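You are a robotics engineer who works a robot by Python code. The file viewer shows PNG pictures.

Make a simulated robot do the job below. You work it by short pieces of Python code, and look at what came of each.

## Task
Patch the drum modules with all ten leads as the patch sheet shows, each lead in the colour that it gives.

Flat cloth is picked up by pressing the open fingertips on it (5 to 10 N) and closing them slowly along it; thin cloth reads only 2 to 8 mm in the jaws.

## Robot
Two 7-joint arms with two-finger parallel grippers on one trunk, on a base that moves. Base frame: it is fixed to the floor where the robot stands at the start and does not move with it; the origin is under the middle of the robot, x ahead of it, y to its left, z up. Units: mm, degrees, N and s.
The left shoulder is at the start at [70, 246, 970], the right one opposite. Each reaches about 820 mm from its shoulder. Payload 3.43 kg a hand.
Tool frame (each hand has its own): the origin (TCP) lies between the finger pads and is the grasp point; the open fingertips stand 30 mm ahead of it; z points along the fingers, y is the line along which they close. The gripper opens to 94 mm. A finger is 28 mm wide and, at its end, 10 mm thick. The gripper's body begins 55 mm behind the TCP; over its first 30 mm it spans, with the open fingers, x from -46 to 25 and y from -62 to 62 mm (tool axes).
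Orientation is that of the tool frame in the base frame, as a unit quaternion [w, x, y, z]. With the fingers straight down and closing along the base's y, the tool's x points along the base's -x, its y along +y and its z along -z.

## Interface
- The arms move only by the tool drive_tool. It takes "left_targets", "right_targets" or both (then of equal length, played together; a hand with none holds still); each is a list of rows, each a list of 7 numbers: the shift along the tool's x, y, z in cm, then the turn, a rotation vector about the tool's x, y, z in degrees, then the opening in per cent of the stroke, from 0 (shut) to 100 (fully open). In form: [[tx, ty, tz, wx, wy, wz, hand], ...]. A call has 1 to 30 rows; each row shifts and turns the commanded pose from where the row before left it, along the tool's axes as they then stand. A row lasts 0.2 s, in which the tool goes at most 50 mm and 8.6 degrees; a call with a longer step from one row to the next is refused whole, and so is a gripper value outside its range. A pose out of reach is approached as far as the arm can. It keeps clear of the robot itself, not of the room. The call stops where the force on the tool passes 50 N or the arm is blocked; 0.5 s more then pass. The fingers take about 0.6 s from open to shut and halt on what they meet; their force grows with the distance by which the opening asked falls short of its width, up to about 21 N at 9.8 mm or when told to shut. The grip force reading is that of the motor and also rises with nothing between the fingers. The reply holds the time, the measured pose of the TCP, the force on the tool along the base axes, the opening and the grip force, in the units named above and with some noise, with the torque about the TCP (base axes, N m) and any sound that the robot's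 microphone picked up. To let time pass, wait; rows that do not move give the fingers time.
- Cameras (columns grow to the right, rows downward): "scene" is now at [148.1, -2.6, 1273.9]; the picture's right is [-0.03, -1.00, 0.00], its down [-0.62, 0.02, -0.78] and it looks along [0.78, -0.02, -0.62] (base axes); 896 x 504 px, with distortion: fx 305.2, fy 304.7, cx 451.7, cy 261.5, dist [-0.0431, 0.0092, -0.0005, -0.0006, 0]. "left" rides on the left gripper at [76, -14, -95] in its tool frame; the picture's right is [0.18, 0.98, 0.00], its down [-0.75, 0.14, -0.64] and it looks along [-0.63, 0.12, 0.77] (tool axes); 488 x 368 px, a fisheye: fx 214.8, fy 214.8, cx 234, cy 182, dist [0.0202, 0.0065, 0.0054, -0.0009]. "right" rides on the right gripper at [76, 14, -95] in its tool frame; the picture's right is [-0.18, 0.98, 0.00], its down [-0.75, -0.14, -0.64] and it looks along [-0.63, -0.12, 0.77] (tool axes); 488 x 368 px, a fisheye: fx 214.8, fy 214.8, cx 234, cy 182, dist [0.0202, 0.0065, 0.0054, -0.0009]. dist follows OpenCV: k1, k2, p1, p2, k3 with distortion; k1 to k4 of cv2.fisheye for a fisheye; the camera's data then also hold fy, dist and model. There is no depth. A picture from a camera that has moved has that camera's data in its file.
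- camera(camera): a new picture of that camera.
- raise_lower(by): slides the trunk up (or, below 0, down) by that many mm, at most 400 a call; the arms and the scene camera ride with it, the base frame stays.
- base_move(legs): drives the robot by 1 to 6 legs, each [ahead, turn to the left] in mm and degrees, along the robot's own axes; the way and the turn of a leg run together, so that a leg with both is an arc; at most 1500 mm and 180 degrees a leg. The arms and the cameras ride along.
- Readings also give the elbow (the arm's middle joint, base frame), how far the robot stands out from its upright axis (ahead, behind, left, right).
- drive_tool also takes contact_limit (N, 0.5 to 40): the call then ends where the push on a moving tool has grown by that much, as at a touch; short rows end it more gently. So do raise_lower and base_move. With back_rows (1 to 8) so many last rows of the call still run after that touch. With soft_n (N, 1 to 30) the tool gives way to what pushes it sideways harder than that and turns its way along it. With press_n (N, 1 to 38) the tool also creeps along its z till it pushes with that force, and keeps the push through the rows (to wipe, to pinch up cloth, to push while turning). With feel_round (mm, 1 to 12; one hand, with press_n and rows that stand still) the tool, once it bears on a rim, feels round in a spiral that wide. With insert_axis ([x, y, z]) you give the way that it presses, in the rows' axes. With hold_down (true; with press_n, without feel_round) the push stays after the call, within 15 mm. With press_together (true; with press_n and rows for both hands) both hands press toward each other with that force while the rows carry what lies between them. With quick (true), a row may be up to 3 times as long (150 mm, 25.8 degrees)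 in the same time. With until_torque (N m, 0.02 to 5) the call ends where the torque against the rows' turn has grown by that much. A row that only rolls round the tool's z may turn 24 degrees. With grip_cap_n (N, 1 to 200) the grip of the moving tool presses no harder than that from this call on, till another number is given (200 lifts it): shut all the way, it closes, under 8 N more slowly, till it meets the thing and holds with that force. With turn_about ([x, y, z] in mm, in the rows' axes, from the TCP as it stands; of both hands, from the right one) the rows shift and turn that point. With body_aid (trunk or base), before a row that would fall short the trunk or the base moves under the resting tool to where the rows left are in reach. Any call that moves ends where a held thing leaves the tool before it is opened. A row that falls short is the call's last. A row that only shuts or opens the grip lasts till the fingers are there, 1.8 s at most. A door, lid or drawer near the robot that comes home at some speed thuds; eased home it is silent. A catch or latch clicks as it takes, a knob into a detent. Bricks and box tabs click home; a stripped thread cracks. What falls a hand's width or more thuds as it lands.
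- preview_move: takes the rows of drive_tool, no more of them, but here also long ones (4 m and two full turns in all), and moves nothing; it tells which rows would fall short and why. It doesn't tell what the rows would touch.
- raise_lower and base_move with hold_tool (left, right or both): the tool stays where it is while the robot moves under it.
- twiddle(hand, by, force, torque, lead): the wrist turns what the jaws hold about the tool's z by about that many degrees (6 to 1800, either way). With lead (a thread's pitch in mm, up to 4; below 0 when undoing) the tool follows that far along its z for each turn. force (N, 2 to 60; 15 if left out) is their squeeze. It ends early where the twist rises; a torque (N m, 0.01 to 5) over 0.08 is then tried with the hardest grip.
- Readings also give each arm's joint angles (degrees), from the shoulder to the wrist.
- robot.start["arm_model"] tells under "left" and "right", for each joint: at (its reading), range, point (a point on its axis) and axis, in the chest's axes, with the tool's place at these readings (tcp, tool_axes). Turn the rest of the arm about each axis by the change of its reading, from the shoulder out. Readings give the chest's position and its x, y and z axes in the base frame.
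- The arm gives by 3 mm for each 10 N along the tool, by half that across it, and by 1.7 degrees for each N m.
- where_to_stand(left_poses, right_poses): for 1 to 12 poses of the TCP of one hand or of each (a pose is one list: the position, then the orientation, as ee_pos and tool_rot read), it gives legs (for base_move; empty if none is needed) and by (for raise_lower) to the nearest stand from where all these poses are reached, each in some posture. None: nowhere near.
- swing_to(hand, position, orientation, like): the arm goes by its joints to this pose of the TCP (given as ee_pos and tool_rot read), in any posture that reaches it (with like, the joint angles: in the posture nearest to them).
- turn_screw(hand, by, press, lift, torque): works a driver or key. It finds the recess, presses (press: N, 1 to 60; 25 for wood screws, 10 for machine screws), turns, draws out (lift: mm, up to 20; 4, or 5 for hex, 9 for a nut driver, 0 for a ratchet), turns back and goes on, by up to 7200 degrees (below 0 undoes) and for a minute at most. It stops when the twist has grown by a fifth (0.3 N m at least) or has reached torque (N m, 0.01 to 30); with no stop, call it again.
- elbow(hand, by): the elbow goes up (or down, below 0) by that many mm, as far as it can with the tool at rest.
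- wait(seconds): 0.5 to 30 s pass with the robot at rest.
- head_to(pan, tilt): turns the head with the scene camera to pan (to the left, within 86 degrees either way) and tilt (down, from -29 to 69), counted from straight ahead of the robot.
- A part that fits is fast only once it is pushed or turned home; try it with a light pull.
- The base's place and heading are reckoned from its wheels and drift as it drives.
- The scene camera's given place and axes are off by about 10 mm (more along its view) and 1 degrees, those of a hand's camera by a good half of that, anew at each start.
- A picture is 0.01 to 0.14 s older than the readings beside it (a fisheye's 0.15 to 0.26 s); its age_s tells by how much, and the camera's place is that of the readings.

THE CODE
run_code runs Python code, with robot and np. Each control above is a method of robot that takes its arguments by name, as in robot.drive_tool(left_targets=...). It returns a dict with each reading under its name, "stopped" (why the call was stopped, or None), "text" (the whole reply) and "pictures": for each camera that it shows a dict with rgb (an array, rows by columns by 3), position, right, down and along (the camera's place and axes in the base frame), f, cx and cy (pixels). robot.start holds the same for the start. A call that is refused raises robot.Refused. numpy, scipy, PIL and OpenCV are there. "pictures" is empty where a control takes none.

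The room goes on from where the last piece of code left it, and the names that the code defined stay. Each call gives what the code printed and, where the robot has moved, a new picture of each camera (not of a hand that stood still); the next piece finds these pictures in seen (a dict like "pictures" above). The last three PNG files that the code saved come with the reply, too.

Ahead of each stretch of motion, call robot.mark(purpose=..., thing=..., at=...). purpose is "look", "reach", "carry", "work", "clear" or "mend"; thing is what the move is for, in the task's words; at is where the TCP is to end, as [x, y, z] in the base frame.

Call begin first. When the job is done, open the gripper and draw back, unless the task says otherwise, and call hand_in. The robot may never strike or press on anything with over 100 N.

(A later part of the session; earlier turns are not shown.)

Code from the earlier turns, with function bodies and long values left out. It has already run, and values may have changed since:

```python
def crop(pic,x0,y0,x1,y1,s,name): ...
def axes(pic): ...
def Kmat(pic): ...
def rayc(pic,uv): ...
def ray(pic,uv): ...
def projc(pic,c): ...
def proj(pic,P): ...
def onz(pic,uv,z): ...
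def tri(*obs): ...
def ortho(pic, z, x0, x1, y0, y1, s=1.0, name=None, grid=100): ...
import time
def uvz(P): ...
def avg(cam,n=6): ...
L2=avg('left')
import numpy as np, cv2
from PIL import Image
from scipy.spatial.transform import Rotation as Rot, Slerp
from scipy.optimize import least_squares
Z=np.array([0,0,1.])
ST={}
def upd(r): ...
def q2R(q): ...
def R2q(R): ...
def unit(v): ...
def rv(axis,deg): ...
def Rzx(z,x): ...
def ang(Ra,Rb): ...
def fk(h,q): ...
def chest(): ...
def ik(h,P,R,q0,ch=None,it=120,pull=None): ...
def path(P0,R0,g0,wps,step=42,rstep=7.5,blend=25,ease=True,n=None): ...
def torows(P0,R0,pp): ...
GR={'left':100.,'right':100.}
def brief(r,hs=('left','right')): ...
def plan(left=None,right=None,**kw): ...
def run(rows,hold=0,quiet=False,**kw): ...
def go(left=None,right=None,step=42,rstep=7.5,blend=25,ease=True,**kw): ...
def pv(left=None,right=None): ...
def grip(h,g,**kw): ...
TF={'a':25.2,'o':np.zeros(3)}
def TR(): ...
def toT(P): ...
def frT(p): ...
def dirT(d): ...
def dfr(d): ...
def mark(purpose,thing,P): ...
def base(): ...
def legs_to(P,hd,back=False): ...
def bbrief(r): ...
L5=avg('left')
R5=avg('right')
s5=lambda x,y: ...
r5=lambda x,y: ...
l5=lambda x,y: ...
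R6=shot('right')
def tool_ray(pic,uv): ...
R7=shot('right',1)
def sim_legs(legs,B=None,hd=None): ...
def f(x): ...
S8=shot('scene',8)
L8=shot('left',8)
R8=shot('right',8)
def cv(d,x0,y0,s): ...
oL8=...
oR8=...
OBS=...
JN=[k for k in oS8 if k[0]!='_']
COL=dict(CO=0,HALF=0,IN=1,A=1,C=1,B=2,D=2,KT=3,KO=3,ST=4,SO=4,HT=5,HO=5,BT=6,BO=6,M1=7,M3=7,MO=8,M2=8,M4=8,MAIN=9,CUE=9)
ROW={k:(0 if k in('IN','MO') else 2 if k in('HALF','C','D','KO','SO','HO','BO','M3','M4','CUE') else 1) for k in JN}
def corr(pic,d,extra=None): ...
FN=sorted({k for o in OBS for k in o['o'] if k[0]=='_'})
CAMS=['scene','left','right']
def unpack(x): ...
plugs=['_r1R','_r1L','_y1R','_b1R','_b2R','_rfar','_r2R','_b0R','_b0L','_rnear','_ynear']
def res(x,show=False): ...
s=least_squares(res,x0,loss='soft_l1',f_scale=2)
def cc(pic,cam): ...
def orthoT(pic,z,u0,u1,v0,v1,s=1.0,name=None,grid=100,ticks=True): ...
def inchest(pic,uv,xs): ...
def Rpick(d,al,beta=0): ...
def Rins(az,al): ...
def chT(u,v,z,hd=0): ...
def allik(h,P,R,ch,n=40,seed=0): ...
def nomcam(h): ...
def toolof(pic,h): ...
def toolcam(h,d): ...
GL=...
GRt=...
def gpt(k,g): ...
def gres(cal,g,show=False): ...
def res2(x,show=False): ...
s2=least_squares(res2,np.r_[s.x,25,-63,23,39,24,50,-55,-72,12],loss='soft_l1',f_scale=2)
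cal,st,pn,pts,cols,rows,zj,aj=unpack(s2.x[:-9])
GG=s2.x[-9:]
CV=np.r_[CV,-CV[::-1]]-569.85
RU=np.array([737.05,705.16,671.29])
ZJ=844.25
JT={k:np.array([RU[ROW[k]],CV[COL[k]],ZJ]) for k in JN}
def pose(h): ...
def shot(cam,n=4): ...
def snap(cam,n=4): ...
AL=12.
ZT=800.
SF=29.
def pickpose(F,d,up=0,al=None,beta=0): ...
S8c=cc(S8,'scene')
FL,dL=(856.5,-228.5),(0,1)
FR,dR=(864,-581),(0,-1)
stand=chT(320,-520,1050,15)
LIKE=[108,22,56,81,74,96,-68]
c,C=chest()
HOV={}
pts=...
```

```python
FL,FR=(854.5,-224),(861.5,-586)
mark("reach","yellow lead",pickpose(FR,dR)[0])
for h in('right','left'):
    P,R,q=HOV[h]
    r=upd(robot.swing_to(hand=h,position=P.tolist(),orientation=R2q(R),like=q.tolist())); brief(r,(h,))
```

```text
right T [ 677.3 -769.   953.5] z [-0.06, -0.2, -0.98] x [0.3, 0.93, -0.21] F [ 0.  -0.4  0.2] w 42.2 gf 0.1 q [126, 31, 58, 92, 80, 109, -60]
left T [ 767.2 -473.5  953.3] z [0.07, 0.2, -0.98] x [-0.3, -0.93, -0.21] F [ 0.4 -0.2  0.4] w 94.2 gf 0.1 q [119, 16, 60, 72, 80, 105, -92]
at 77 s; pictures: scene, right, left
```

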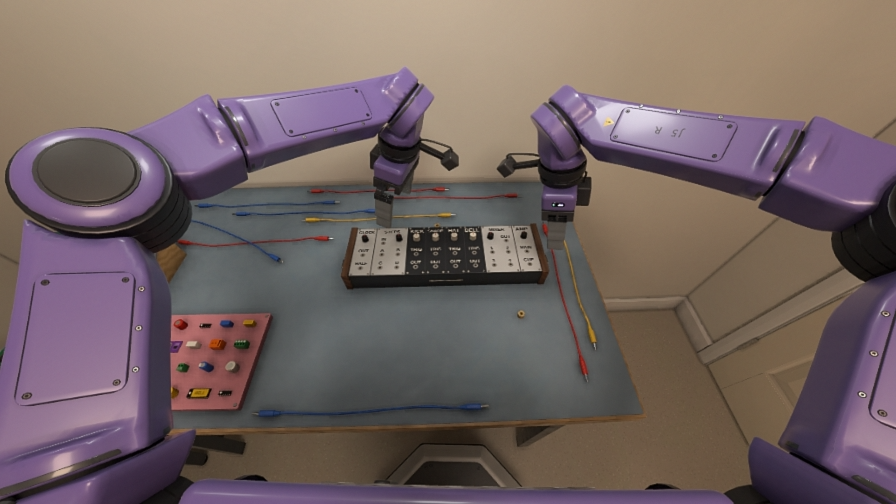

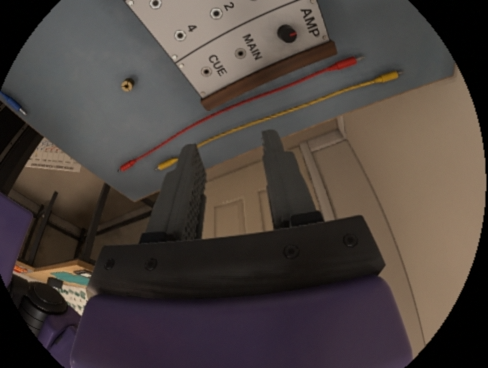

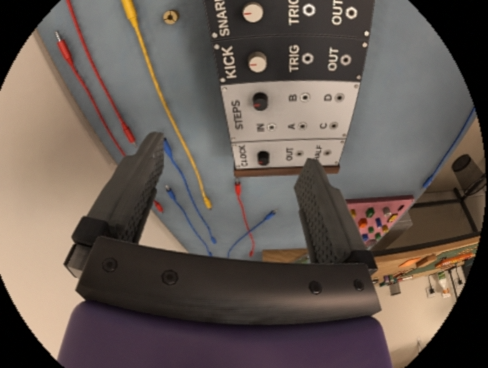

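```python
S9,L9,R9=shot('scene',8),shot('left',8),shot('right',8)
from scipy.ndimage import map_coordinates, gaussian_filter
from scipy.optimize import minimize
def gray(pic): return pic['rgb'].astype(np.float32)@np.array([.3,.5,.2],np.float32)
def samp(pic,g,PT_,order=3):
    uv=proj(pic,frT(PT_)); return map_coordinates(g,[uv[:,1],uv[:,0]],order=order,mode='nearest')
_gx,_gy=np.meshgrid(np.arange(-4.5,4.6,.5),np.arange(-4.5,4.6,.5)); _m=(np.hypot(_gx,_gy)<=4.2); _off=np.c_[_gx[_m],_gy[_m],np.zeros(_m.sum())]; _rr=np.hypot(_off[:,0],_off[:,1])
def findjack(pic,J,rng=3.):
    g=gray(pic); tm=np.where(_rr<1.9,0,1.); tm=1/(1+np.exp(-(_rr-2.0)/0.45)); tm=(tm-tm.mean())/tm.std()
    def sc(d):
        v=samp(pic,g,J+np.array([d[0],d[1],0])+_off,1); return -((v-v.mean())/(v.std()+1e-6)*tm).mean()
    gs=np.arange(-rng,rng+.1,.5); b=min(((sc((a_,b_)),a_,b_) for a_ in gs for b_ in gs))
    o=minimize(sc,b[1:],method='Nelder-Mead',options=dict(xatol=.02,fatol=1e-4,initial_simplex=np.array(b[1:])+np.array([[0,0],[.4,0],[0,.4]])))
    X=J+np.array([o.x[0],o.x[1],0]); return X,proj(pic,frT(X))[0],-o.fun
def auto(pic,names,show=True):
    out={}
    for k in names:
        X,uv,sc=findjack(pic,JT[k])
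        if show: print(k,(X-JT[k])[:2].round(1),round(sc,2),end='; ')
        if sc>0.45: out[k]=tuple(uv)
    if show: print()
    return out
oL9=auto(cc(L9,'left'),['IN','A','B','C','D','CO','HALF','KT','KO','ST','SO']); oR9=auto(cc(R9,'right'),['CUE','MAIN','M4','M2','M3']); oS9=auto(cc(S9,'scene'),JN)
oL8a=auto(cc(L8,'left'),[k for k in oL8 if k[0]!='_']); oR8a=auto(cc(R8,'right'),[k for k in oR8 if k[0]!='_'])
mark("reach","yellow lead",pickpose(FR,dR)[0])
def arc_to(u,v,hd):
    tgt=frT([u,v,0])
    def f(x):
        B,h_,_=sim_legs([[x[0],x[1]],[x[2],x[3]]]); return np.r_[(B-tgt)[:2],8*(h_-TF['a']-hd),0.02*x[1],0.02*x[3],0.02*(x[0]-x[2])]
    B,h0=base(); d=(tgt-B)@rv(Z,h0)[:,0]
    s_=least_squares(f,[d/2,0,d/2,0]); return [s_.x[:2].tolist(),s_.x[2:].tolist()]
lg=arc_to(320,-522,15); print(lg)
r=upd(robot.base_move(legs=lg)); bbrief(r)
```

```text
IN [2.7 3.6] 0.98; A [2.6 3.7] 0.99; B [2.5 3.7] 0.99; C [2.5 3.9] 0.99; D [2.4 3.8] 0.99; CO [2.8 3.6] 0.98; HALF [2.8 3.8] 0.97; KT [2.4 3.5] 0.99; KO [2.3 3.7] 0.99; ST [2.2 3.6] 0.98; SO [2.2 3.7] 0.98; 
CUE [1.  1.8] 0.99; MAIN [0.9 1.7] 0.99; M4 [1.1 1.5] 0.99; M2 [0.9 1.5] 0.98; M3 [1.1 1.3] 0.91; 
CO [ 0.7 -0.3] 0.93; HALF [ 0.7 -0.1] 0.93; IN [ 0.5 -0.3] 0.92; A [ 0.8 -0.3] 0.94; C [ 0.9 -0.1] 0.96; B [ 0.6 -0.2] 0.93; D [ 0.7 -0.2] 0.95; KT [ 0.8 -0.4] 0.68; KO [ 0.3 -0.3] 0.86; ST [ 0.2 -0.3] 0.73; SO [ 0.5 -0.2] 0.84; HT [ 0.3 -0.2] 0.77; HO [ 0.6 -0.2] 0.88; BT [ 0.3 -0.3] 0.73; BO [ 0.6 -0.2] 0.74; M1 [ 0.3 -0.5] 0.94; M3 [ 0.3 -0.4] 0.94; MO [ 0.1 -0.4] 0.94; M2 [ 0.3 -0.6] 0.94; M4 [ 0.6 -0.3] 0.95; MAIN [ 0.4 -0.6] 0.94; CUE [ 0.1 -0.4] 0.92; 
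HALF [1.3 0.9] 0.99; CO [1.4 0.8] 0.97; C [1.3 0.7] 0.98; A [1.3 0.6] 0.91; IN [1.4 0.6] 0.96; D [1.2 0.7] 0.98; KO [1.1 0.6] 0.95; KT [1.3 0.5] 0.81; SO [1.2 0.5] 0.89; ST [1.1 0.4] 0.71; HO [1.1 0.5] 0.81; HT [1.1 0.2] 0.6; BO [1.  0.8] 0.74; BT [1.  0.8] 0.56; M3 [0.9 0.9] 0.93; M1 [1.  0.7] 0.93; M4 [0.9 1. ] 0.92; M2 [0.9 0.7] 0.92; MO [0.8 0.5] 0.92; CUE [0.8 1.3] 0.89; MAIN [0.7 0.8] 0.92; 
CUE [-0.4 -0.2] 0.95; M4 [-0.5 -0.2] 0.96; M2 [-0.6 -0.2] 0.94; MO [-0.7 -0.2] 0.95; M3 [-0.4 -0.3] 0.96; M1 [-0.6 -0.4] 0.95; BO [-0.3 -0.1] 0.73; BT [-0.6  0. ] 0.55; HO [-0.6 -0.2] 0.73; HT [-0.7 -0.2] 0.38; SO [-0.5 -0.2] 0.59; ST [-0.7  0.3] 0.14; KO [-0.4 -0.1] 0.43; KT [-0.   0.4] 0.22; D [-0.5 -0. ] 0.92; B [-0.6  0.1] 0.91; C [-0.7 -0.1] 0.9; A [-0.4 -0.2] 0.9; IN [-0.5  0. ] 0.89; HALF [-0.6  0.3] 0.9; CO [-0.3  0. ] 0.87; 
[[78.18973505401404, 27.693025788079716], [80.29786264781596, -9.932844027208576]]
base T [ 317.6 -524.5    0. ] hd 14.2 chest z 1048.9 out [652.0, 272.0, 383.0, 455.0]
left T [ 859.7 -262.8  953.3] z [0.0, 0.21, -0.98] x [-0.01, -0.98, -0.21] F [-0.2  0.2  0.3] w 94.2 gf 0.0 q [119, 16, 60, 72, 80, 105, -92]
right T [ 865.5 -570.5  952.5] z [-0.0, -0.21, -0.98] x [0.01, 0.98, -0.21] F [-0.1  0.5 -0.4] w 42.2 gf 0.0 q [125, 32, 59, 92, 79, 110, -60]
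at 80 s; pictures: scene, right, left
```

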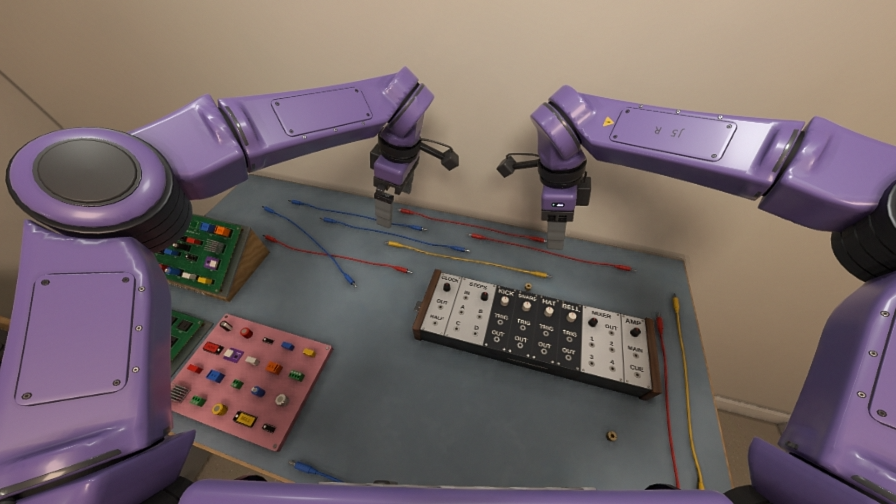

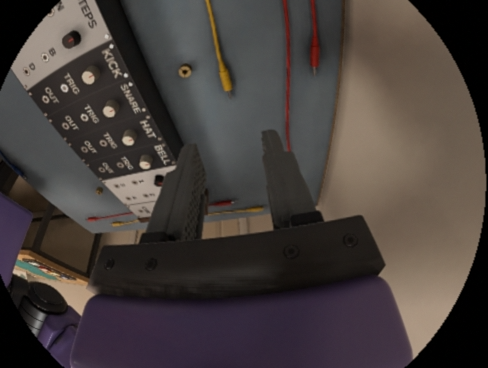

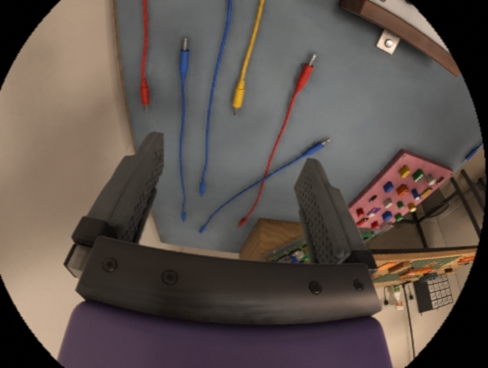

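```python
S10,L10,R10=shot('scene',8),shot('left',8),shot('right',8)
def auto2(pic,names,rng=8,thr=0.6):
    # common shift first, then each jack
    g=gray(pic); tm=1/(1+np.exp(-(_rr-2.0)/0.45)); tm=(tm-tm.mean())/tm.std(); JJ=np.array([JT[k] for k in names])
    def sc(d):
        v=samp(pic,g,(JJ[:,None,:]+np.array([d[0],d[1],0])+_off[None]).reshape(-1,3),1).reshape(len(JJ),-1)
        return (((v-v.mean(1)[:,None])/(v.std(1)[:,None]+2)*tm).mean(1)).sum()
    gs=np.arange(-rng,rng+.1,1); b=max((sc((a_,b_)),a_,b_) for a_ in gs for b_ in gs); out={}
    for k in names:
        X,uv,s_=findjack(pic,JT[k]+np.array([b[1],b[2],0]),2)
        if s_>thr: out[k]=tuple(uv)
    print('shift',b[1:],len(out),'of',len(names)); return out
oS10=auto2(cc(S10,'scene'),JN); oR10=auto2(cc(R10,'right'),['B','D','KT','KO','ST','SO','HT','HO'])
OBS=OBS[:10]+[dict(cam='scene',pic=S9,o=oS9,st=8),dict(cam='left',pic=L9,o=oL9,st=8),dict(cam='right',pic=R9,o=oR9,st=8),dict(cam='scene',pic=S10,o=oS10,st=10),dict(cam='right',pic=R10,o=oR10,st=10)]
STS=[5,0,2,10]
def res(x,show=False):
    cal,st,pn,pts,cols,rows,zj,aj=unpack(x); out=[]
    for o,n in zip(OBS,pn):
        q=corr(o['pic'],cal[o['cam']]+n,st[o['st']]); ks=list(o['o'])
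        e=proj(q,[pts[k] for k in ks])-np.array([o['o'][k] for k in ks])
        w=np.array([1/0.25 if k[0]!='_' or k.startswith('_s') else 1/0.6 for k in ks])[:,None]
        out.append((e*w).ravel())
        if show: print(o['cam'],o['st'],'rms %.2f'%np.sqrt((e**2).mean()),n,[(k,ee.round(1).tolist()) for k,ee in zip(ks,e) if np.hypot(*ee)>0.9])
    out+=[cal['scene']/[6,6,10,.7,.7,.7],cal['left']/[3,3,5,.4,.4,.4],cal['right']/[3,3,5,.4,.4,.4],(pn/[.7,.7,.7,.12,.12,.12]).ravel()]
    out+=[st[s_]/[30,30,2] for s_ in STS]+[np.array([pts[k][2]-805 for k in plugs])/4]
    return np.concatenate(out)
def pack(cal,st,pts,cols,rows,zj,aj,GG):
    return np.r_[np.concatenate([cal[c] for c in CAMS]),np.concatenate([st.get(s_,np.zeros(3)) for s_ in STS]),np.zeros(6*len(OBS)),cols,rows,zj,aj,np.concatenate([pts[k] for k in FN]),GG]
t0=time.time(); s2=least_squares(res2,pack(cal,st,pts,cols,rows,zj,aj,GG),loss='soft_l1',f_scale=2,max_nfev=30); res2(s2.x,True); print(time.time()-t0)
cal,st,pn,pts,cols,rows,zj,aj=unpack(s2.x[:-9]); GG=s2.x[-9:]
print(cal,st,GG,sep='\n'); print(cols,np.diff(cols),rows,np.diff(rows),zj,aj,np.mean([pts[k][2] for k in plugs]))
```

```text
shift (np.float64(-1.0), np.float64(-3.0)) 22 of 22
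shift (np.float64(3.0), np.float64(-2.0)) 8 of 8
Traceback (most recent call last):
  File "code31", line 30, in <module>
    t0=time.time(); s2=least_squares(res2,pack(cal,st,pts,cols,rows,zj,aj,GG),loss='soft_l1',f_scale=2,max_nfev=30); res2(s2.x,True); print(time.time()-t0)
                                          ~~~~^^^^^^^^^^^^^^^^^^^^^^^^^^^^^^^
  File "code31", line 29, in pack
    return np.r_[np.concatenate([cal[c] for c in CAMS]),np.concatenate([st.get(s_,np.zeros(3)) for s_ in STS]),np.zeros(6*len(OBS)),cols,rows,zj,aj,np.concatenate([pts[k] for k in FN]),GG]
                                                                                                                                                                    ~~~^^^
IndexError: only integers, slices (`:`), ellipsis (`...`), numpy.newaxis (`None`) and integer or boolean arrays are valid indices
at 80 s; pictures: none, as the robot has not moved
```

```python
xx=s2.x[:-9][-3*len(FN):].reshape(-1,3); FP=dict(zip(FN,xx))
t0=time.time(); BA=least_squares(res2,pack(cal,st,FP,cols,rows,zj,aj,GG),loss='soft_l1',f_scale=2,max_nfev=30); res2(BA.x,True); print(time.time()-t0)
cal,st,pn,FP,cols,rows,zj,aj=unpack(BA.x[:-9]); GG=BA.x[-9:]
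print(cal,st,GG,sep='\n'); print(cols,np.diff(cols),rows,np.diff(rows),zj,aj,np.mean([FP[k][2] for k in plugs]))
```

```text
scene 8 rms 0.25 [-0.07  0.13 -0.   -0.02 -0.02  0.01] [('_rnear', [0.0, -1.1]), ('_b0R', [-1.4, -0.2])]
left 8 rms 0.17 [ 0.66 -0.05  0.51  0.06 -0.02 -0.02] []
right 8 rms 0.17 [ 1.21  0.33  0.19 -0.06 -0.04  0.01] []
right 5 rms 0.17 [ 0.22  0.3  -1.18 -0.01 -0.11  0.06] []
scene 5 rms 0.22 [ 0.08  0.02  0.09 -0.03  0.01  0.02] []
right 5 rms 0.31 [-0.01  0.41 -0.1  -0.    0.12 -0.01] [('_b0R', [-1.2, 0.1]), ('_r1R', [0.9, -0.1])]
left 5 rms 0.20 [ 0.54 -1.25  0.57 -0.07  0.03  0.05] []
scene 0 rms 0.18 [-0.01 -0.01 -0.01  0.01  0.01 -0.01] []
scene 2 rms 0.12 [-0.21 -0.09 -0.19 -0.01 -0.06  0.04] []
scene 2 rms 0.21 [ 0.1  -0.11 -0.47 -0.01  0.08 -0.02] []
scene 8 rms 0.05 [-0.15  0.11 -0.12 -0.02 -0.05 -0.01] []
left 8 rms 0.04 [ 0.6  -1.58 -1.03  0.1   0.14 -0.05] []
right 8 rms 0.05 [ 0.43  0.42  0.08 -0.03  0.05 -0.  ] []
scene 10 rms 0.05 [ 0.22 -0.1   0.7   0.08  0.01 -0.05] []
right 10 rms 0.05 [-0.53  0.28 -0.22 -0.04 -0.09 -0.02] []
left [('s-b', [-0.2, -0.0]), ('s-a', [0.1, 0.2]), ('s+a', [0.2, -0.1]), ('s+b', [-0.2, -0.1]), ('f-', [-0.1, -0.1]), ('f+', [-1.1, 0.7]), ('r-', [-0.5, 0.3]), ('r+', [0.0, -0.9]), (('t', 1, -47.1), [0.1, 0.5]), (('t', 1, 47.1), [0.7, 0.2]), (('t', -1, 47.1), [-0.0, 0.3])]
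right [('s-b', [0.3, -0.1]), ('s-a', [-0.2, 0.1]), ('s+a', [-0.1, 0.1]), ('s+b', [0.1, -0.1]), ('f-', [-0.5, 0.3]), ('f+', [-0.1, -0.7]), ('r-', [-0.1, -0.1]), ('r+', [-0.3, 0.4]), (('t', 1, -21.1), [0.7, -0.6]), (('t', -1, -21.1), [1.1, -0.1]), (('t', 1, 21.1), [-1.1, -0.0]), (('t', 1, -47), [0.0, 0.1]), (('t', -1, -47), [0.7, -0.6]), (('t', 1, 47), [-0.3, 0.1])]
30.80361008644104
{'scene': array([ -3.13,  -3.3 , -12.81,  -0.71,  -0.43,  -0.96]), 'left': array([ 0.61, -9.11,  5.51, -0.35, -0.26, -0.46]), 'right': array([ 1.42, -2.33,  1.56,  0.05, -0.02,  0.7 ])}
{5: array([ 1.87,  2.12, -0.48]), 0: array([-3.83, 10.33, -0.82]), 2: array([-4.4 ,  6.07, -1.03]), 10: array([-1.43,  3.04,  0.33]), 8: array([0., 0., 0.])}
[ 23.15 -61.31  21.65  39.34  22.69  46.94 -52.9  -71.41  13.73]
[-395.31 -435.21 -469.11 -507.49 -548.32 -589.17 -630.1  -668.54 -702.54 -742.44] [-39.9  -33.9  -38.38 -40.83 -40.85 -40.94 -38.43 -34.   -39.9 ] [738.12 706.16 672.19] [-31.96 -33.97] 843.4187968172708 25.567756523736872 804.3011870401955
at 80 s; pictures: none, as the robot has not moved
```

```python
CAL={k:v.copy() for k,v in cal.items()}; TF['a']=25.568
CV=np.array([173.57,133.67,99.7,61.3,20.43]); CV=np.r_[CV,-CV[::-1]]-568.85; RU=np.array([738.15,706.17,672.17]); ZJ=843.4
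JT={k:np.array([RU[ROW[k]],CV[COL[k]],ZJ]) for k in JN}
PR,PL,PIN=4.75,24.,14.
def chroma(rgb,col):
    x=rgb.astype(np.float32); R_,G_,B_=x[...,0],x[...,1],x[...,2]; s_=R_+G_+B_+30
    if col=='y': c=(G_-B_)/s_; lo,hi=0.07,0.22; c=np.where(R_>G_*0.95,c,np.minimum(c,lo))
    if col=='r': c=(R_-G_)/s_; lo,hi=0.09,0.38
    if col=='b': c=(B_-R_)/s_; lo,hi=0.05,0.26
    return np.clip((c-lo)/(hi-lo),0,1)
_th=np.linspace(0,2*np.pi,24,endpoint=False)
def ring(F,d,s_,r_):
    a_=unit(np.cross(d,[0.3,0.5,0.81])); b_=np.cross(d,a_); return F+s_*d+r_*(np.outer(np.cos(_th),a_)+np.outer(np.sin(_th),b_))
def hulls(F,d,r_=None,L=None):
    r_=PR if r_ is None else r_; L=PL if L is None else L
    return [np.r_[ring(F,d,0,r_),ring(F,d,-L,r_)],np.r_[ring(F,d,-L,3.8),ring(F,d,-L-10,2.6)],np.r_[ring(F,d,-L-10,2.1),ring(F,d,-L-18,2.1)]]
def softmask(pic,H,X,Y,soft=0.55):
    best=np.full(X.shape,-1e3)
    for Hh in H:
        uv=proj(pic,Hh).astype(np.float32); hl=uv[cv2.convexHull(uv,returnPoints=False)[:,0]].astype(float)
        e=np.roll(hl,-1,0)-hl; ln=np.linalg.norm(e,axis=1); ok=ln>1e-6; n=np.c_[-e[ok,1],e[ok,0]]/ln[ok,None]; hl=hl[ok]
        if ((hl.mean(0)-hl[0])@n[0])<0: n=-n
        dd=(X[...,None]-hl[:,0])*n[:,0]+(Y[...,None]-hl[:,1])*n[:,1]
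        best=np.maximum(best,dd.min(-1))
    return 1/(1+np.exp(-np.clip(best/soft,-30,30)))
def roi(pic,F,d,rad=9.):
    uv=proj(pic,np.r_[ring(F,d,7,rad),ring(F,d,-38,rad)]).astype(np.float32); m=np.zeros(pic['rgb'].shape[:2],np.uint8)
    cv2.fillConvexPoly(m,cv2.convexHull(uv).round().astype(np.int32),1); Y,X=np.nonzero(m); return X,Y
def fitplug(pics,F,d,col,z=None,search=8):
    """plug lying on the table; F front of body (u,v), d pin direction (u,v)"""
    z=ZT+PR if z is None else z; pics=pics if isinstance(pics,list) else [pics]
    mk=lambda x:(frT([x[0],x[1],z]),dfr([np.cos(np.radians(x[2])),np.sin(np.radians(x[2])),0]))
    x=np.array([F[0],F[1],np.degrees(np.arctan2(d[1],d[0]))],float); ch=[chroma(p_['rgb'],col) for p_ in pics]
    if search:
        ss=np.array([[s_,t] for s_ in np.arange(-22,-1,3.) for t in(-3,0,3)]+[[s_,t] for s_ in (4,7) for t in (-3,0,3)]+[[s_,t] for s_ in np.arange(-22,-1,3.) for t in(-8,8)]); w=np.r_[np.ones(21),-2*np.ones(6),-np.ones(14)*.7]
        best=[]
        for da in(-16,-8,0,8,16):
            dd=np.array([np.cos(np.radians(x[2]+da)),np.sin(np.radians(x[2]+da))]); nn=np.array([-dd[1],dd[0]]); o=np.outer(ss[:,0],dd)+np.outer(ss[:,1],nn)
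            g=np.array([[a_,b_] for a_ in np.arange(-search,search+.1,1.) for b_ in np.arange(-search,search+.1,1.)]); Q=(x[:2]+g[:,None]+o[None]).reshape(-1,2)
            sc=samp(pics[0],ch[0],np.c_[Q,np.full(len(Q),z)],1).reshape(len(g),-1)@w; i=sc.argmax(); best.append((sc[i],*(x[:2]+g[i]),x[2]+da))
        x=np.array(max(best)[1:])
    for it in range(2):
        ro=[roi(p_,*mk(x)) for p_ in pics]
        f=lambda y:np.concatenate([softmask(p_,hulls(*mk(y),r_=y[3]),X,Y)-c[Y,X] for p_,c,(X,Y) in zip(pics,ch,ro)]+[[(y[3]-PR)*1.0]])
        o=least_squares(f,np.r_[x[:3],PR],diff_step=None,x_scale=[1,1,2,1],jac='3-point') if False else lsq(f,np.r_[x[:3],PR],[.1,.1,.3,.1]); x=o
    e=f(x); dd=np.array([np.cos(np.radians(x[2])),np.sin(np.radians(x[2]))])
    return x[:2]+dd*(x[3]-PR)*0.0,dd,dict(r=round(x[3],2),rms=round(float(np.sqrt((e**2).mean())),3),yaw=round(x[2],1))
def lsq(f,x,h,it=12,lam=1e-3):
    x=np.array(x,float); h=np.array(h,float); e=f(x)
    for k in range(it):
        J=np.array([(f(x+np.eye(len(x))[i]*h[i])-f(x-np.eye(len(x))[i]*h[i]))/2 for i in range(len(x))]).T; H=J.T@J; ok=False
        for t in range(6):
            dx=-np.linalg.solve(H+lam*np.diag(np.diag(H))+1e-9*np.eye(len(x)),J.T@e); e2=f(x+dx*h)
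            if e2@e2<e@e: x=x+dx*h; e=e2; lam/=3; ok=True; break
            lam=lam*8+1e-3
        if not ok or np.abs(dx).max()<0.03: break
    return x
def tile(pic,P,half=40,size=480,plugs=(),pts=()):
    c=proj(pic,P)[0]; s_=size/(2*half); M=np.array([[s_,0,size/2-c[0]*s_],[0,s_,size/2-c[1]*s_]])
    im=cv2.warpAffine(pic['rgb'],M,(size,size),flags=cv2.INTER_CUBIC); tf=lambda Q:(proj(pic,Q)@M[:,:2].T+M[:,2]).astype(np.float32)
    for F,d in plugs:
        for Hh in hulls(F,d)[:2]+[np.r_[ring(F,d,0,1.75),ring(F,d,PIN,1.75)]]:
            cv2.polylines(im,[(cv2.convexHull(tf(Hh))*16).astype(np.int32)],True,(0,255,0),1,cv2.LINE_AA,4)
    for Q in pts:
        for q in tf(Q): cv2.drawMarker(im,(int(round(q[0])),int(round(q[1]))),(255,0,255),0,9,1)
    return im
def save(ims,name,cols=3):
    while len(ims)%cols and len(ims)>cols: ims=ims+[np.zeros_like(ims[0])]
    Image.fromarray(np.vstack([np.hstack(ims[i:i+cols]) for i in range(0,len(ims),cols)])).save(name)
def P3(F,d): return frT([F[0],F[1],ZT+PR]),dfr([d[0],d[1],0])
ZT=799.6; ims=[]; PLG={}
for h,pic,F,d in(('left',cc(L10,'left'),FL,dL),('right',cc(R10,'right'),FR,dR)):
    for p_ in(cc(S10,'scene'),pic):
        F2,d2,info=fitplug(p_,F,d,'y'); print(h,p_['cam'],F2,info); ims.append(tile(p_,P3(F2,d2)[0],30,420,[P3(F2,d2)]))
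    PLG[h]=(F2,d2)
save(ims,'a.png',2)
```

```text
left scene [ 855.39 -228.75] {'r': np.float64(4.7), 'rms': 0.117, 'yaw': np.float64(88.8)}
left left [ 857.85 -226.15] {'r': np.float64(4.74), 'rms': 0.064, 'yaw': np.float64(91.2)}
right scene [ 859.73 -587.62] {'r': np.float64(4.59), 'rms': 0.106, 'yaw': np.float64(-88.7)}
right right [ 863.69 -587.83] {'r': np.float64(4.76), 'rms': 0.066, 'yaw': np.float64(-89.1)}
at 80 s; pictures: a.png
```

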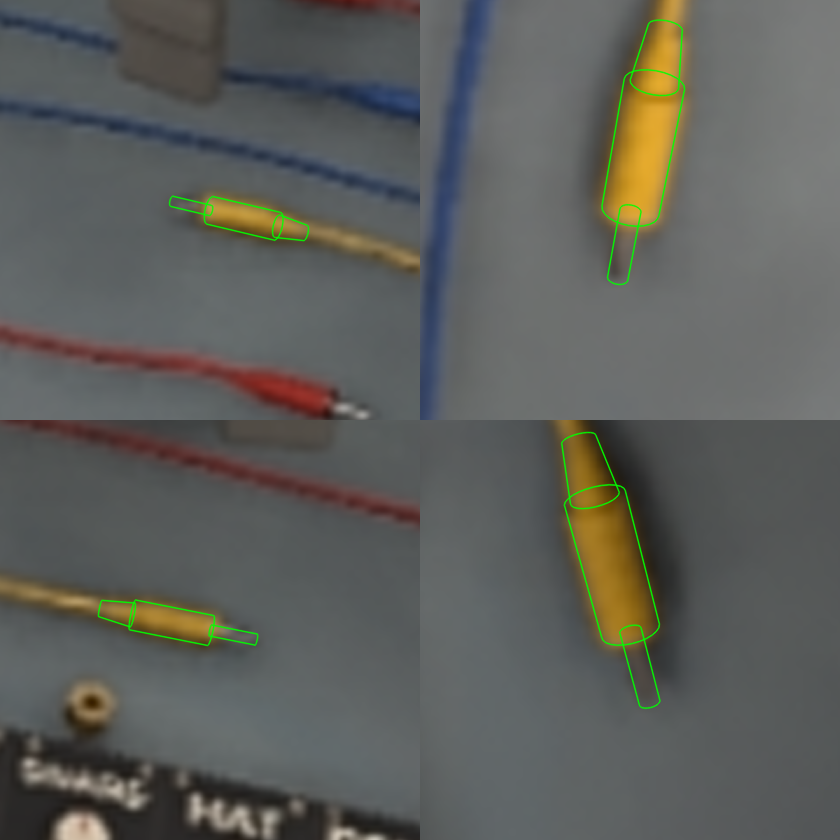

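```python
W={h:[(*pickpose(*PLG[h],40),26),(*pickpose(*PLG[h],6),24)] for h in PLG}
mark("reach","yellow lead",pickpose(*PLG['right'])[0])
r=go(left=W['left'],right=W['right'],step=35,blend=12)
ims=[]
for h in PLG:
    pic=snap(h); F2,d2,info=fitplug(pic,*PLG[h],'y',search=0); print(h,F2,info,'target',toT(W[h][-1][0])); ims.append(tile(pic,P3(F2,d2)[0],60,600,[P3(F2,d2)]))
save(ims,'a.png')
```

```text
left T [ 861.1 -245.2  837.2] z [-0.01, 0.21, -0.98] x [0.02, -0.98, -0.21] F [-0.4 -0.  -0.1] w 22.7 gf 0.1 q [107, 18, 58, 74, 76, 93, -82]
right T [ 861.7 -567.7  835.5] z [0.0, -0.21, -0.98] x [-0.01, 0.98, -0.21] F [ 0.2 -0.7 -0.1] w 23.1 gf 0.1 q [112, 31, 57, 94, 75, 96, -50]
  | left joints allow a turn about the tool's z of: [90.0, -260.0]
  | right joints allow a turn about the tool's z of: [270.0, -120.0]
left [ 857.69 -226.09] {'r': np.float64(4.29), 'rms': 0.109, 'yaw': np.float64(91.1)} target [ 858.31 -247.69  837.86]
right [ 861.33 -587.26] {'r': np.float64(4.13), 'rms': 0.084, 'yaw': np.float64(-89.0)} target [ 863.36 -566.28  837.86]
at 82 s; pictures: scene, right, left, a.png
```

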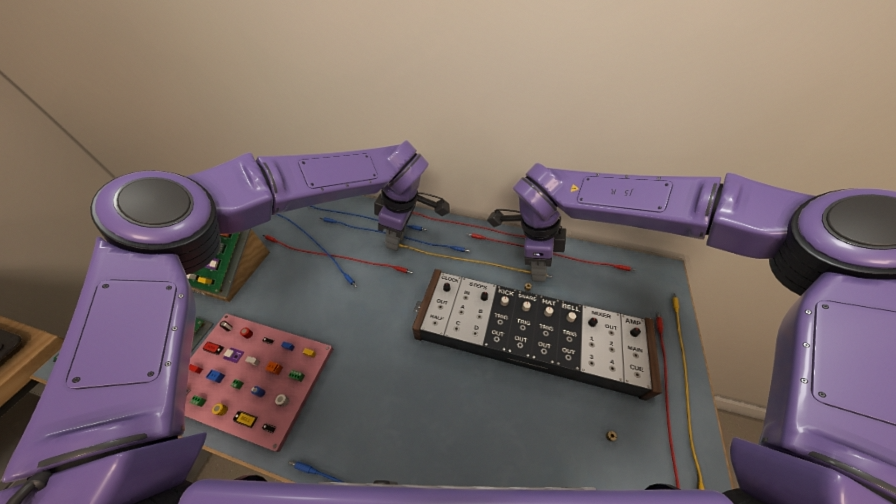

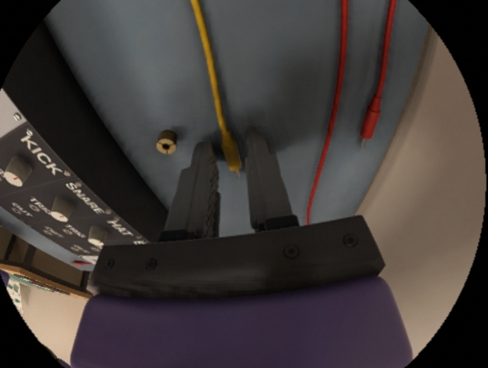

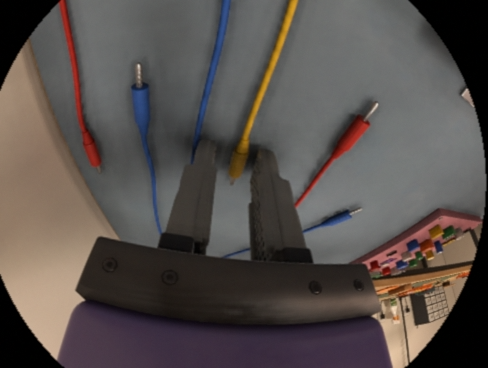

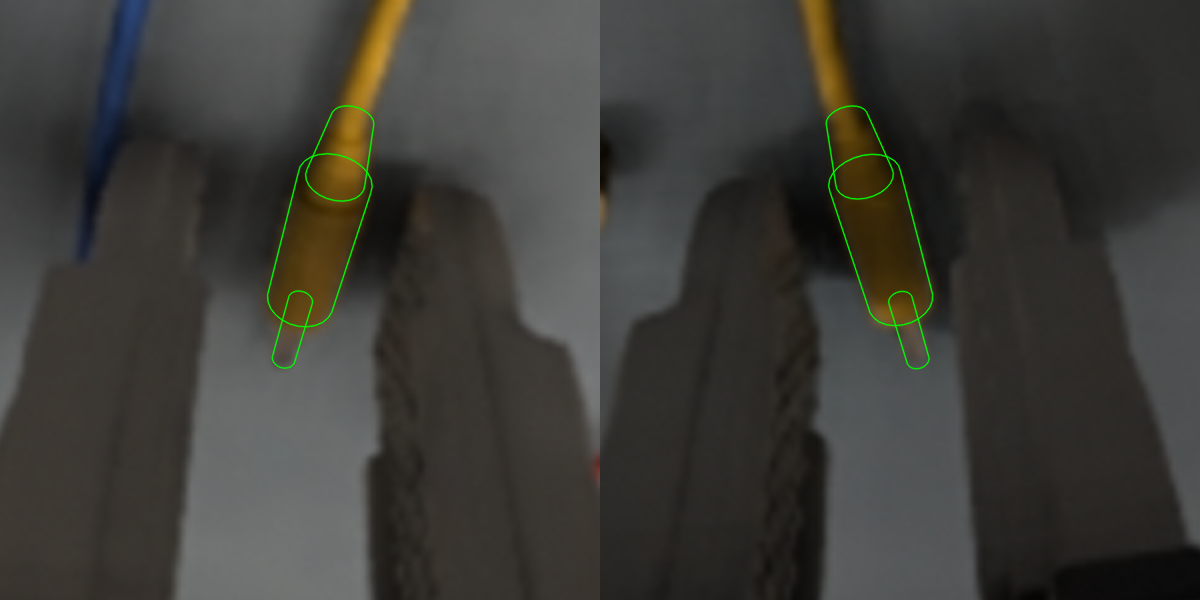

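```python
PL=22.5
PLG={'left':(np.array([857.7,-226.1]),PLG['left'][1]),'right':(np.array([861.4,-587.4]),PLG['right'][1])}
for h in PLG:
    P,R=pickpose(*PLG[h],2.5); P0,R0=pose(h)
    pp=[(P,R,20)]+[(P-Z*k*1.0,R,20) for k in range(1,9)]
    r=run({h:torows(P0,R0,pp)},contact_limit=3); P1,R1=pose(h)
    print('  corner z',(P1+R1@np.array([14,0,30.]))[2],'err',toT(P1)-toT(P),ang(R1,R),'ee',toT(ST[h+'_ee_pos']))
```

```text
STOPPED: stopped in row 6 (left hand): the force on the tool changed by as much as was asked; the commanded pose now lies on the row's line, as far along as the tool got
left T [ 855.5 -248.8  832.6] z [-0.0, 0.21, -0.98] x [0.03, -0.98, -0.21] F [-0.5  0.7  0.5] w 18.8 gf 0.0 q [107, 19, 58, 75, 76, 93, -80]
  | left joints allow a turn about the tool's z of: [90.0, -260.0]
  | stopped in row 6 (left hand): the force on the tool changed by as much as was asked; the commanded pose now lies on the row's line, as far along as the tool got
  corner z 800.3552645455934 err [-2.67 -1.18 -1.72] 0.40228730877421687 ee [ 856.6 -247.2  831.7]
STOPPED: stopped in row 7 (right hand): the force on the tool changed by as much as was asked; the commanded pose now lies on the row's line, as far along as the tool got
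right T [ 862.4 -565.3  831.2] z [-0.0, -0.21, -0.98] x [-0.01, 0.98, -0.21] F [-1.  -0.6 -0.7] w 18.5 gf 0.0 q [112, 31, 57, 94, 75, 96, -50]
  | right joints allow a turn about the tool's z of: [270.0, -120.0]
  | stopped in row 7 (right hand): the force on the tool changed by as much as was asked; the commanded pose now lies on the row's line, as far along as the tool got
  corner z 798.9575598779015 err [ 1.37  0.57 -3.13] 0.4399387759197719 ee [ 862.29 -566.41  832.5 ]
at 86 s; pictures: scene, right, left
```

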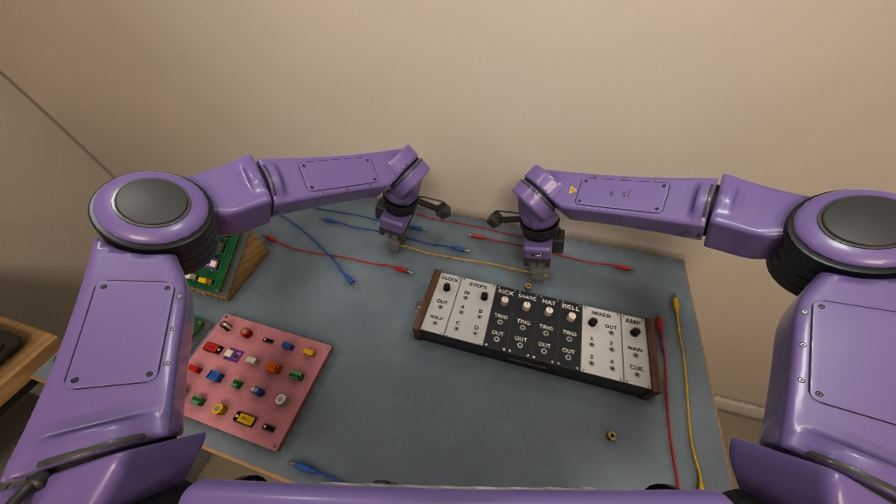

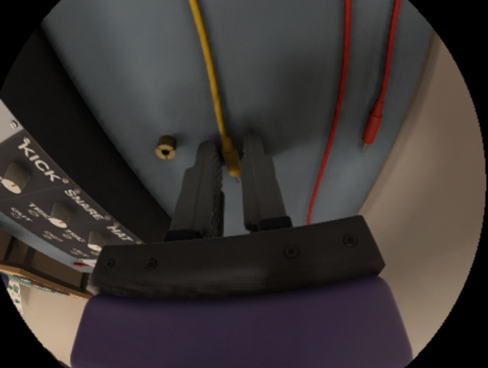

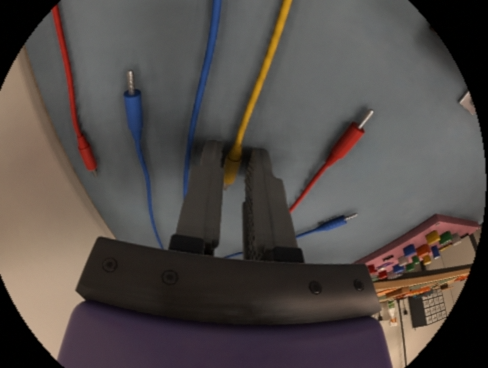

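```python
L=[]
for i in range(5):
    r=upd(robot.wait(seconds=0.5)); row=[]
    for h in('left','right'):
        P,R=pose(h); c,C=chest()
        row+=list(toT(P))+list(toT(ST[h+'_ee_pos']))+list(toT(c+C@fk(h,ST[h+'_joint angles'])[0]))
    row+=list(toT(robot.camera(camera='scene')['pictures']['scene']['position']))+list(toT(c))
    L.append(row)
L=np.array(L); np.set_printoptions(precision=1,linewidth=200); print(L); print(L.std(0)); np.set_printoptions(precision=2)
print(ST['left_force'],ST['right_force'])
```

```text
[[ 855.5 -248.9  832.7  856.6 -247.3  831.7  855.8 -249.1  831.7  862.4 -565.3  831.2  862.3 -566.4  832.5  862.4 -566.7  832.1  450.  -492.1 1331.7  320.  -525.8 1048.7]
 [ 855.5 -248.9  832.7  856.6 -247.3  831.7  855.8 -249.1  831.7  862.4 -565.3  831.2  862.3 -566.4  832.5  862.4 -566.7  832.1  450.  -492.1 1331.7  320.  -525.8 1048.7]
 [ 855.5 -248.9  832.7  856.6 -247.3  831.7  856.  -248.8  831.8  862.5 -565.3  831.2  862.3 -566.4  832.5  862.4 -566.7  832.1  450.  -492.1 1331.7  320.  -525.8 1048.7]
 [ 855.5 -248.9  832.7  856.6 -247.3  831.7  856.  -248.8  831.7  862.5 -565.3  831.2  862.3 -566.4  832.5  862.4 -566.7  832.   450.  -492.1 1331.7  320.  -525.8 1048.7]
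 [ 855.5 -248.9  832.7  856.6 -247.3  831.7  856.  -248.8  831.7  862.4 -565.3  831.2  862.3 -566.4  832.5  862.4 -566.7  832.   450.  -492.1 1331.7  320.  -525.8 1048.7]]
[0.  0.  0.  0.  0.  0.  0.1 0.1 0.  0.  0.  0.  0.  0.  0.  0.  0.  0.  0.  0.  0.  0.  0.  0. ]
[-0.4, -0.1, 0.5] [0.4, -1.0, 0.7]
at 88 s; pictures: scene
```

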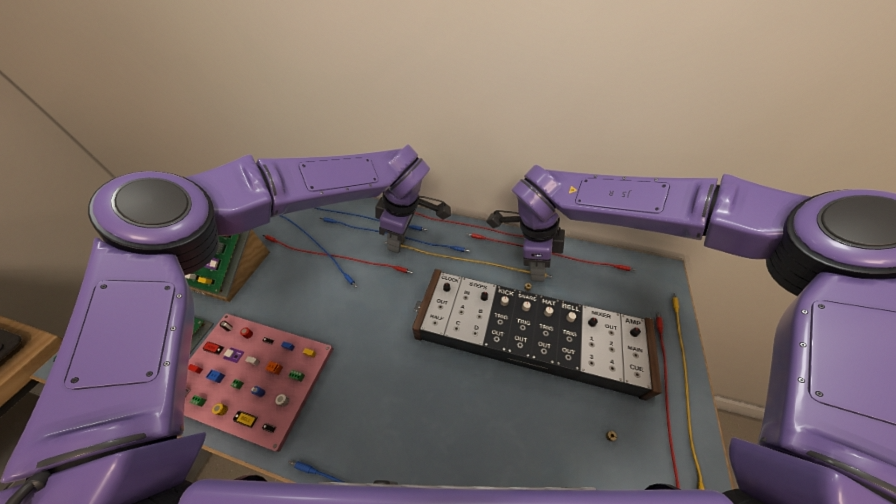

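```python
def meas(h):
    P1,R1=toolof(robot.camera(camera=h)['pictures'][h],h); c,C=chest(); p_,r_,_,_=fk(h,ST[h+'_joint angles'])
    P=(P1+np.array(ST[h+'_ee_pos'])+c+C@p_)/3; R=Rot.from_matrix([R1,q2R(ST[h+'_tool_rot']),C@r_]).mean().as_matrix(); return P,R
CMD={}
def pose(h):
    if h not in CMD: CMD[h]=meas(h)
    return CMD[h]
def run(rows,hold=0,quiet=False,**kw):
    rows={h:v+[[0,0,0,0,0,0,v[-1][6]]]*hold for h,v in rows.items()}
    n=len(next(iter(rows.values()))); parts=int(np.ceil(n/30)); m=int(np.ceil(n/parts)); exp={}
    for h,v in rows.items():
        P,R=pose(h)
        for w in v: P=P+R@np.array(w[:3])*10; R=R@Rot.from_rotvec(np.radians(w[3:6])).as_matrix()
        exp[h]=(P,R)
    for i in range(0,n,m):
        r=upd(robot.drive_tool(**{h+'_targets':v[i:i+m] for h,v in rows.items()},**kw))
        for h,v in rows.items(): GR[h]=v[i:i+m][-1][6]
        if r.get('stopped'): break
    for h in rows:
        M=meas(h); e=M[0]-exp[h][0]; r[h+'_err']=dirT(e)
        if r.get('stopped') or 'press_n' in kw or 'soft_n' in kw or np.linalg.norm(e)>4 or ang(M[1],exp[h][1])>1.5: CMD[h]=M
        else: CMD[h]=(exp[h][0]+0.4*e,Rot.from_matrix([exp[h][1],M[1]]).mean([.6,.4]).as_matrix())
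    if not quiet: brief(r,tuple(rows))
    return r
def brief(r,hs=('left','right')):
    if r.get('stopped'): print('STOPPED:',r['stopped'][:110])
    for h in hs:
        P,R=pose(h); print(h,'T',toT(P).round(1),'err',r.get(h+'_err',np.zeros(0)).round(1),'F',dirT(ST[h+'_force']).round(1),'w',ST[h+'_width'],'gf',ST[h+'_finger_force'],'q',np.round(ST[h+'_joint angles']).astype(int).tolist())
    known=('clock','left_','right_','trunk travel','robot x','stands out','chest ','head pan','left joints allow','right joints allow','stopped in row')
    for l in r['text'].split('\n'):
        if not l.startswith(known): print('  |',l)
def drive(legs,**kw):
    r=upd(robot.base_move(legs=[[float(a_),float(b_)] for a_,b_ in legs],**kw)); CMD.clear(); bbrief(r); return r
def snap(cam,n=4):
    q=avg(cam,n)
    if cam!='scene':
        P,R=pose(cam); t,A=nomcam(cam); q['position']=P+R@t; q['right'],q['down'],q['along']=A@R.T; q['P'],q['R']=P,R
    return cc(q,cam)
def chroma(rgb,col):
    x=rgb.astype(np.float32); R_,G_,B_=x[...,0],x[...,1],x[...,2]; s_=R_+G_+B_+20
    if col=='y': c=(G_-B_)/s_; lo,hi=0.06,0.22; c=np.where(R_>G_*0.95,c,np.minimum(c,lo))
    if col=='r': c=(R_-G_)/s_; lo,hi=0.09,0.38
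    if col=='b': c=(B_-R_)/s_; lo,hi=0.05,0.26
    return np.clip((c-lo)/(hi-lo),0,1)
ims=[]
for h in PLG:
    pic=snap(h); F2,d2,info=fitplug(pic,*PLG[h],'y',search=0); P,R=pose(h); print(h,F2,info,'in tool',(P3(F2,d2)[0]-P)@R,P3(F2,d2)[1]@R); ims.append(tile(pic,P3(F2,d2)[0],50,500,[P3(F2,d2)]))
mark("reach","yellow lead",pose('right')[0])
r=run({h:[[0,0,0,0,0,0,0]] for h in PLG})
a_=np.radians(AL); PD=np.array([-np.cos(a_),0,np.sin(a_)]); UPT=np.array([-np.sin(a_),0,-np.cos(a_)]); FT=np.array([14,0,30.])+SF*PD+PR*UPT; print(FT,PD)
for h in PLG:
    pic=snap(h); P,R=pose(h); ims.append(tile(pic,P+R@FT,50,500,[(P+R@FT,R@PD)]))
save(ims,'a.png',2)
```

```text
left [ 856.89 -228.97] {'r': np.float64(4.35), 'rms': 0.147, 'yaw': np.float64(91.4)} in tool [-13.02  -1.23  31.19] [-0.98  0.    0.21]
right [ 861.51 -585.84] {'r': np.float64(4.53), 'rms': 0.144, 'yaw': np.float64(-89.2)} in tool [-13.44  -1.    31.1 ] [-0.98  0.01  0.21]
left T [ 856.  -248.3  832.1] err [0.1 0.1 0.1] F [ 0.3 -0.6  0.5] w 9.0 gf 20.8 q [107, 19, 58, 75, 76, 93, -80]
right T [ 862.3 -566.1  832.2] err [-0.3 -0.   0.6] F [ 0.7 -0.8  0.1] w 8.6 gf 20.6 q [112, 31, 57, 94, 75, 96, -50]
[-15.35   0.    31.38] [-0.98  0.    0.21]
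at 89 s; pictures: scene, right, left, a.png
```

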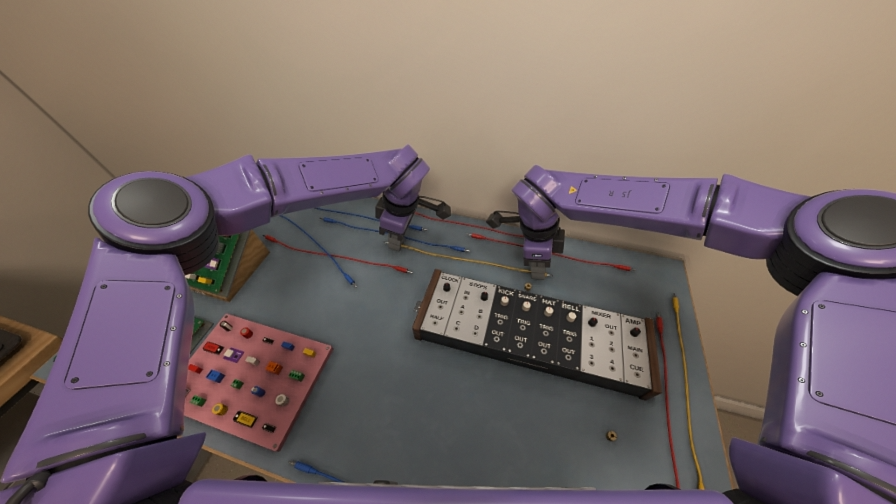

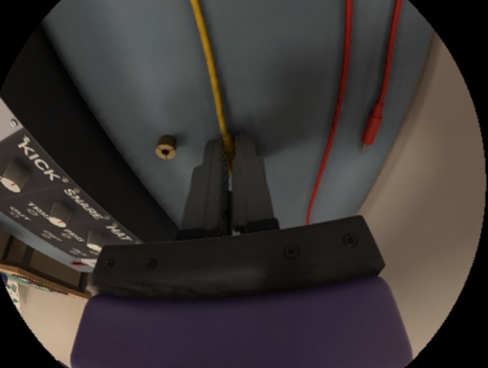

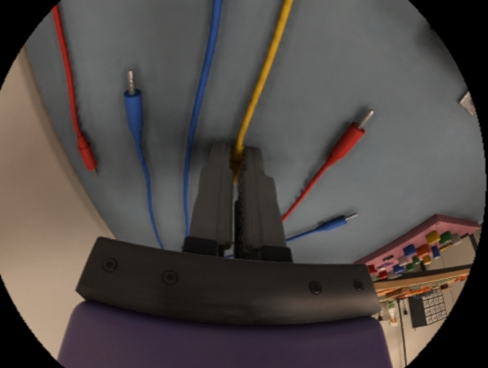

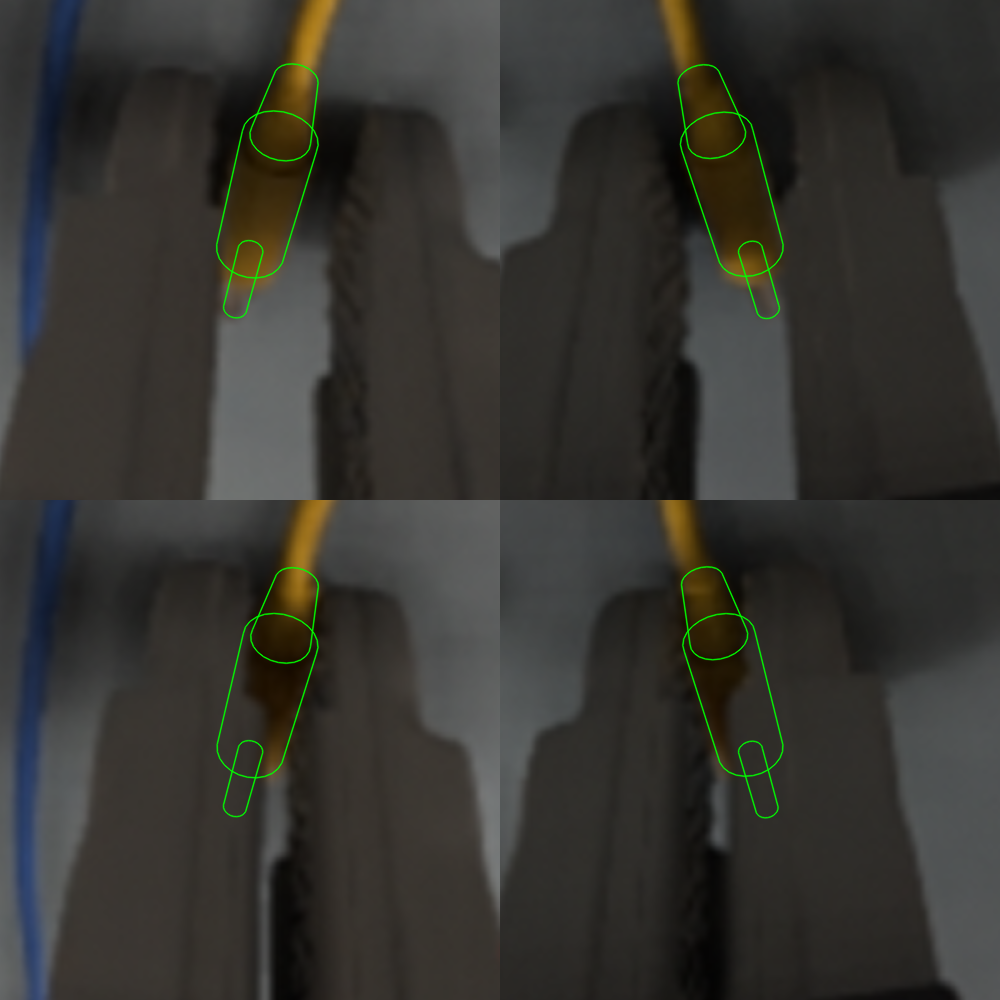

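```python
FTH={'left':np.array([-14.,0,31.2]),'right':np.array([-14.,0,31.2])}
def inspose(h,J,up,az=0,al=None):
    R=Rins(az,AL if al is None else al); return frT(np.array(J,float))+up*Z-R@FTH[h],R
def tohere(P,R,stand):
    c,C=chest(); C=rv(Z,base()[1]); M=C@stand[1].T; Q=c+M@(P-stand[0]); Q[2]=P[2]; return Q,M@R
def plugpose(h,Fw,R): return Fw-R@FTH[h],R
B,hd=base(); B2,hd2,_=sim_legs([[-165,0]]); stand=(B2+Z*1049,rv(Z,hd2))
W={}
for h,sg,J in(('left',1,JT['CO']+[-10,0,0]),('right',-1,JT['CO']+[-10,-175,0])):
    P,R=pose(h); Pe,Re=tohere(*inspose(h,J,110),stand)
    W[h]=[(P+70*Z-sg*dfr([0,8,0]),R,0),(Pe,Re,0)]; print(toT(Pe))
pv(**W);
```

```text
[ 830.93 -355.88  973.58]
[ 830.93 -530.88  973.58]
every row is in reach
at 89 s; pictures: scene
```

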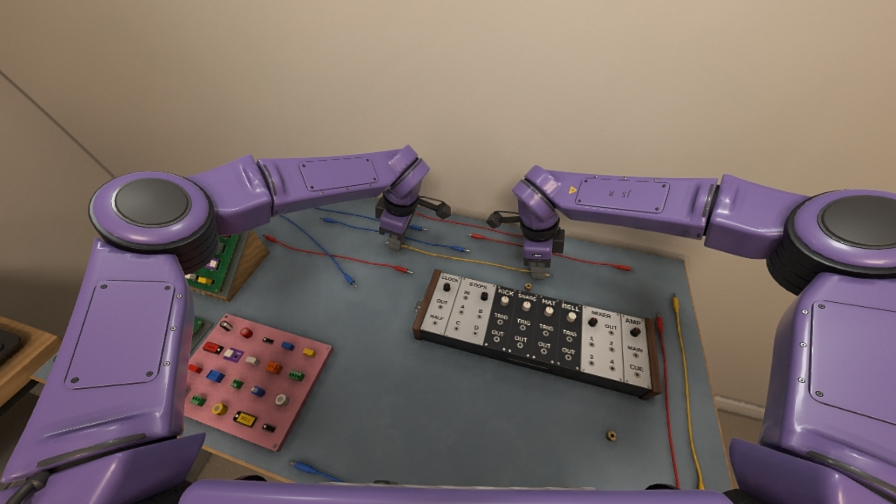

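```python
mark("carry","yellow lead",inspose('left',JT['CO'],0)[0])
r=go(**W)
S11=snap('scene')
crop(S11,300,100,650,380,4,'a.png')
```

```text
left T [ 830.9 -355.6  973.7] err [-0.2  0.6  0.2] F [ 0.8 -0.3 -1.3] w 9.0 gf 21.3 q [93, 41, 80, 128, -17, 85, 70]
right T [ 830.3 -531.   973.5] err [-1.7 -0.4 -0.1] F [0.3 0.4 0.1] w 8.6 gf 20.9 q [121, 33, 57, 136, -15, 123, 79]
at 94 s; pictures: scene, right, left, a.png
```

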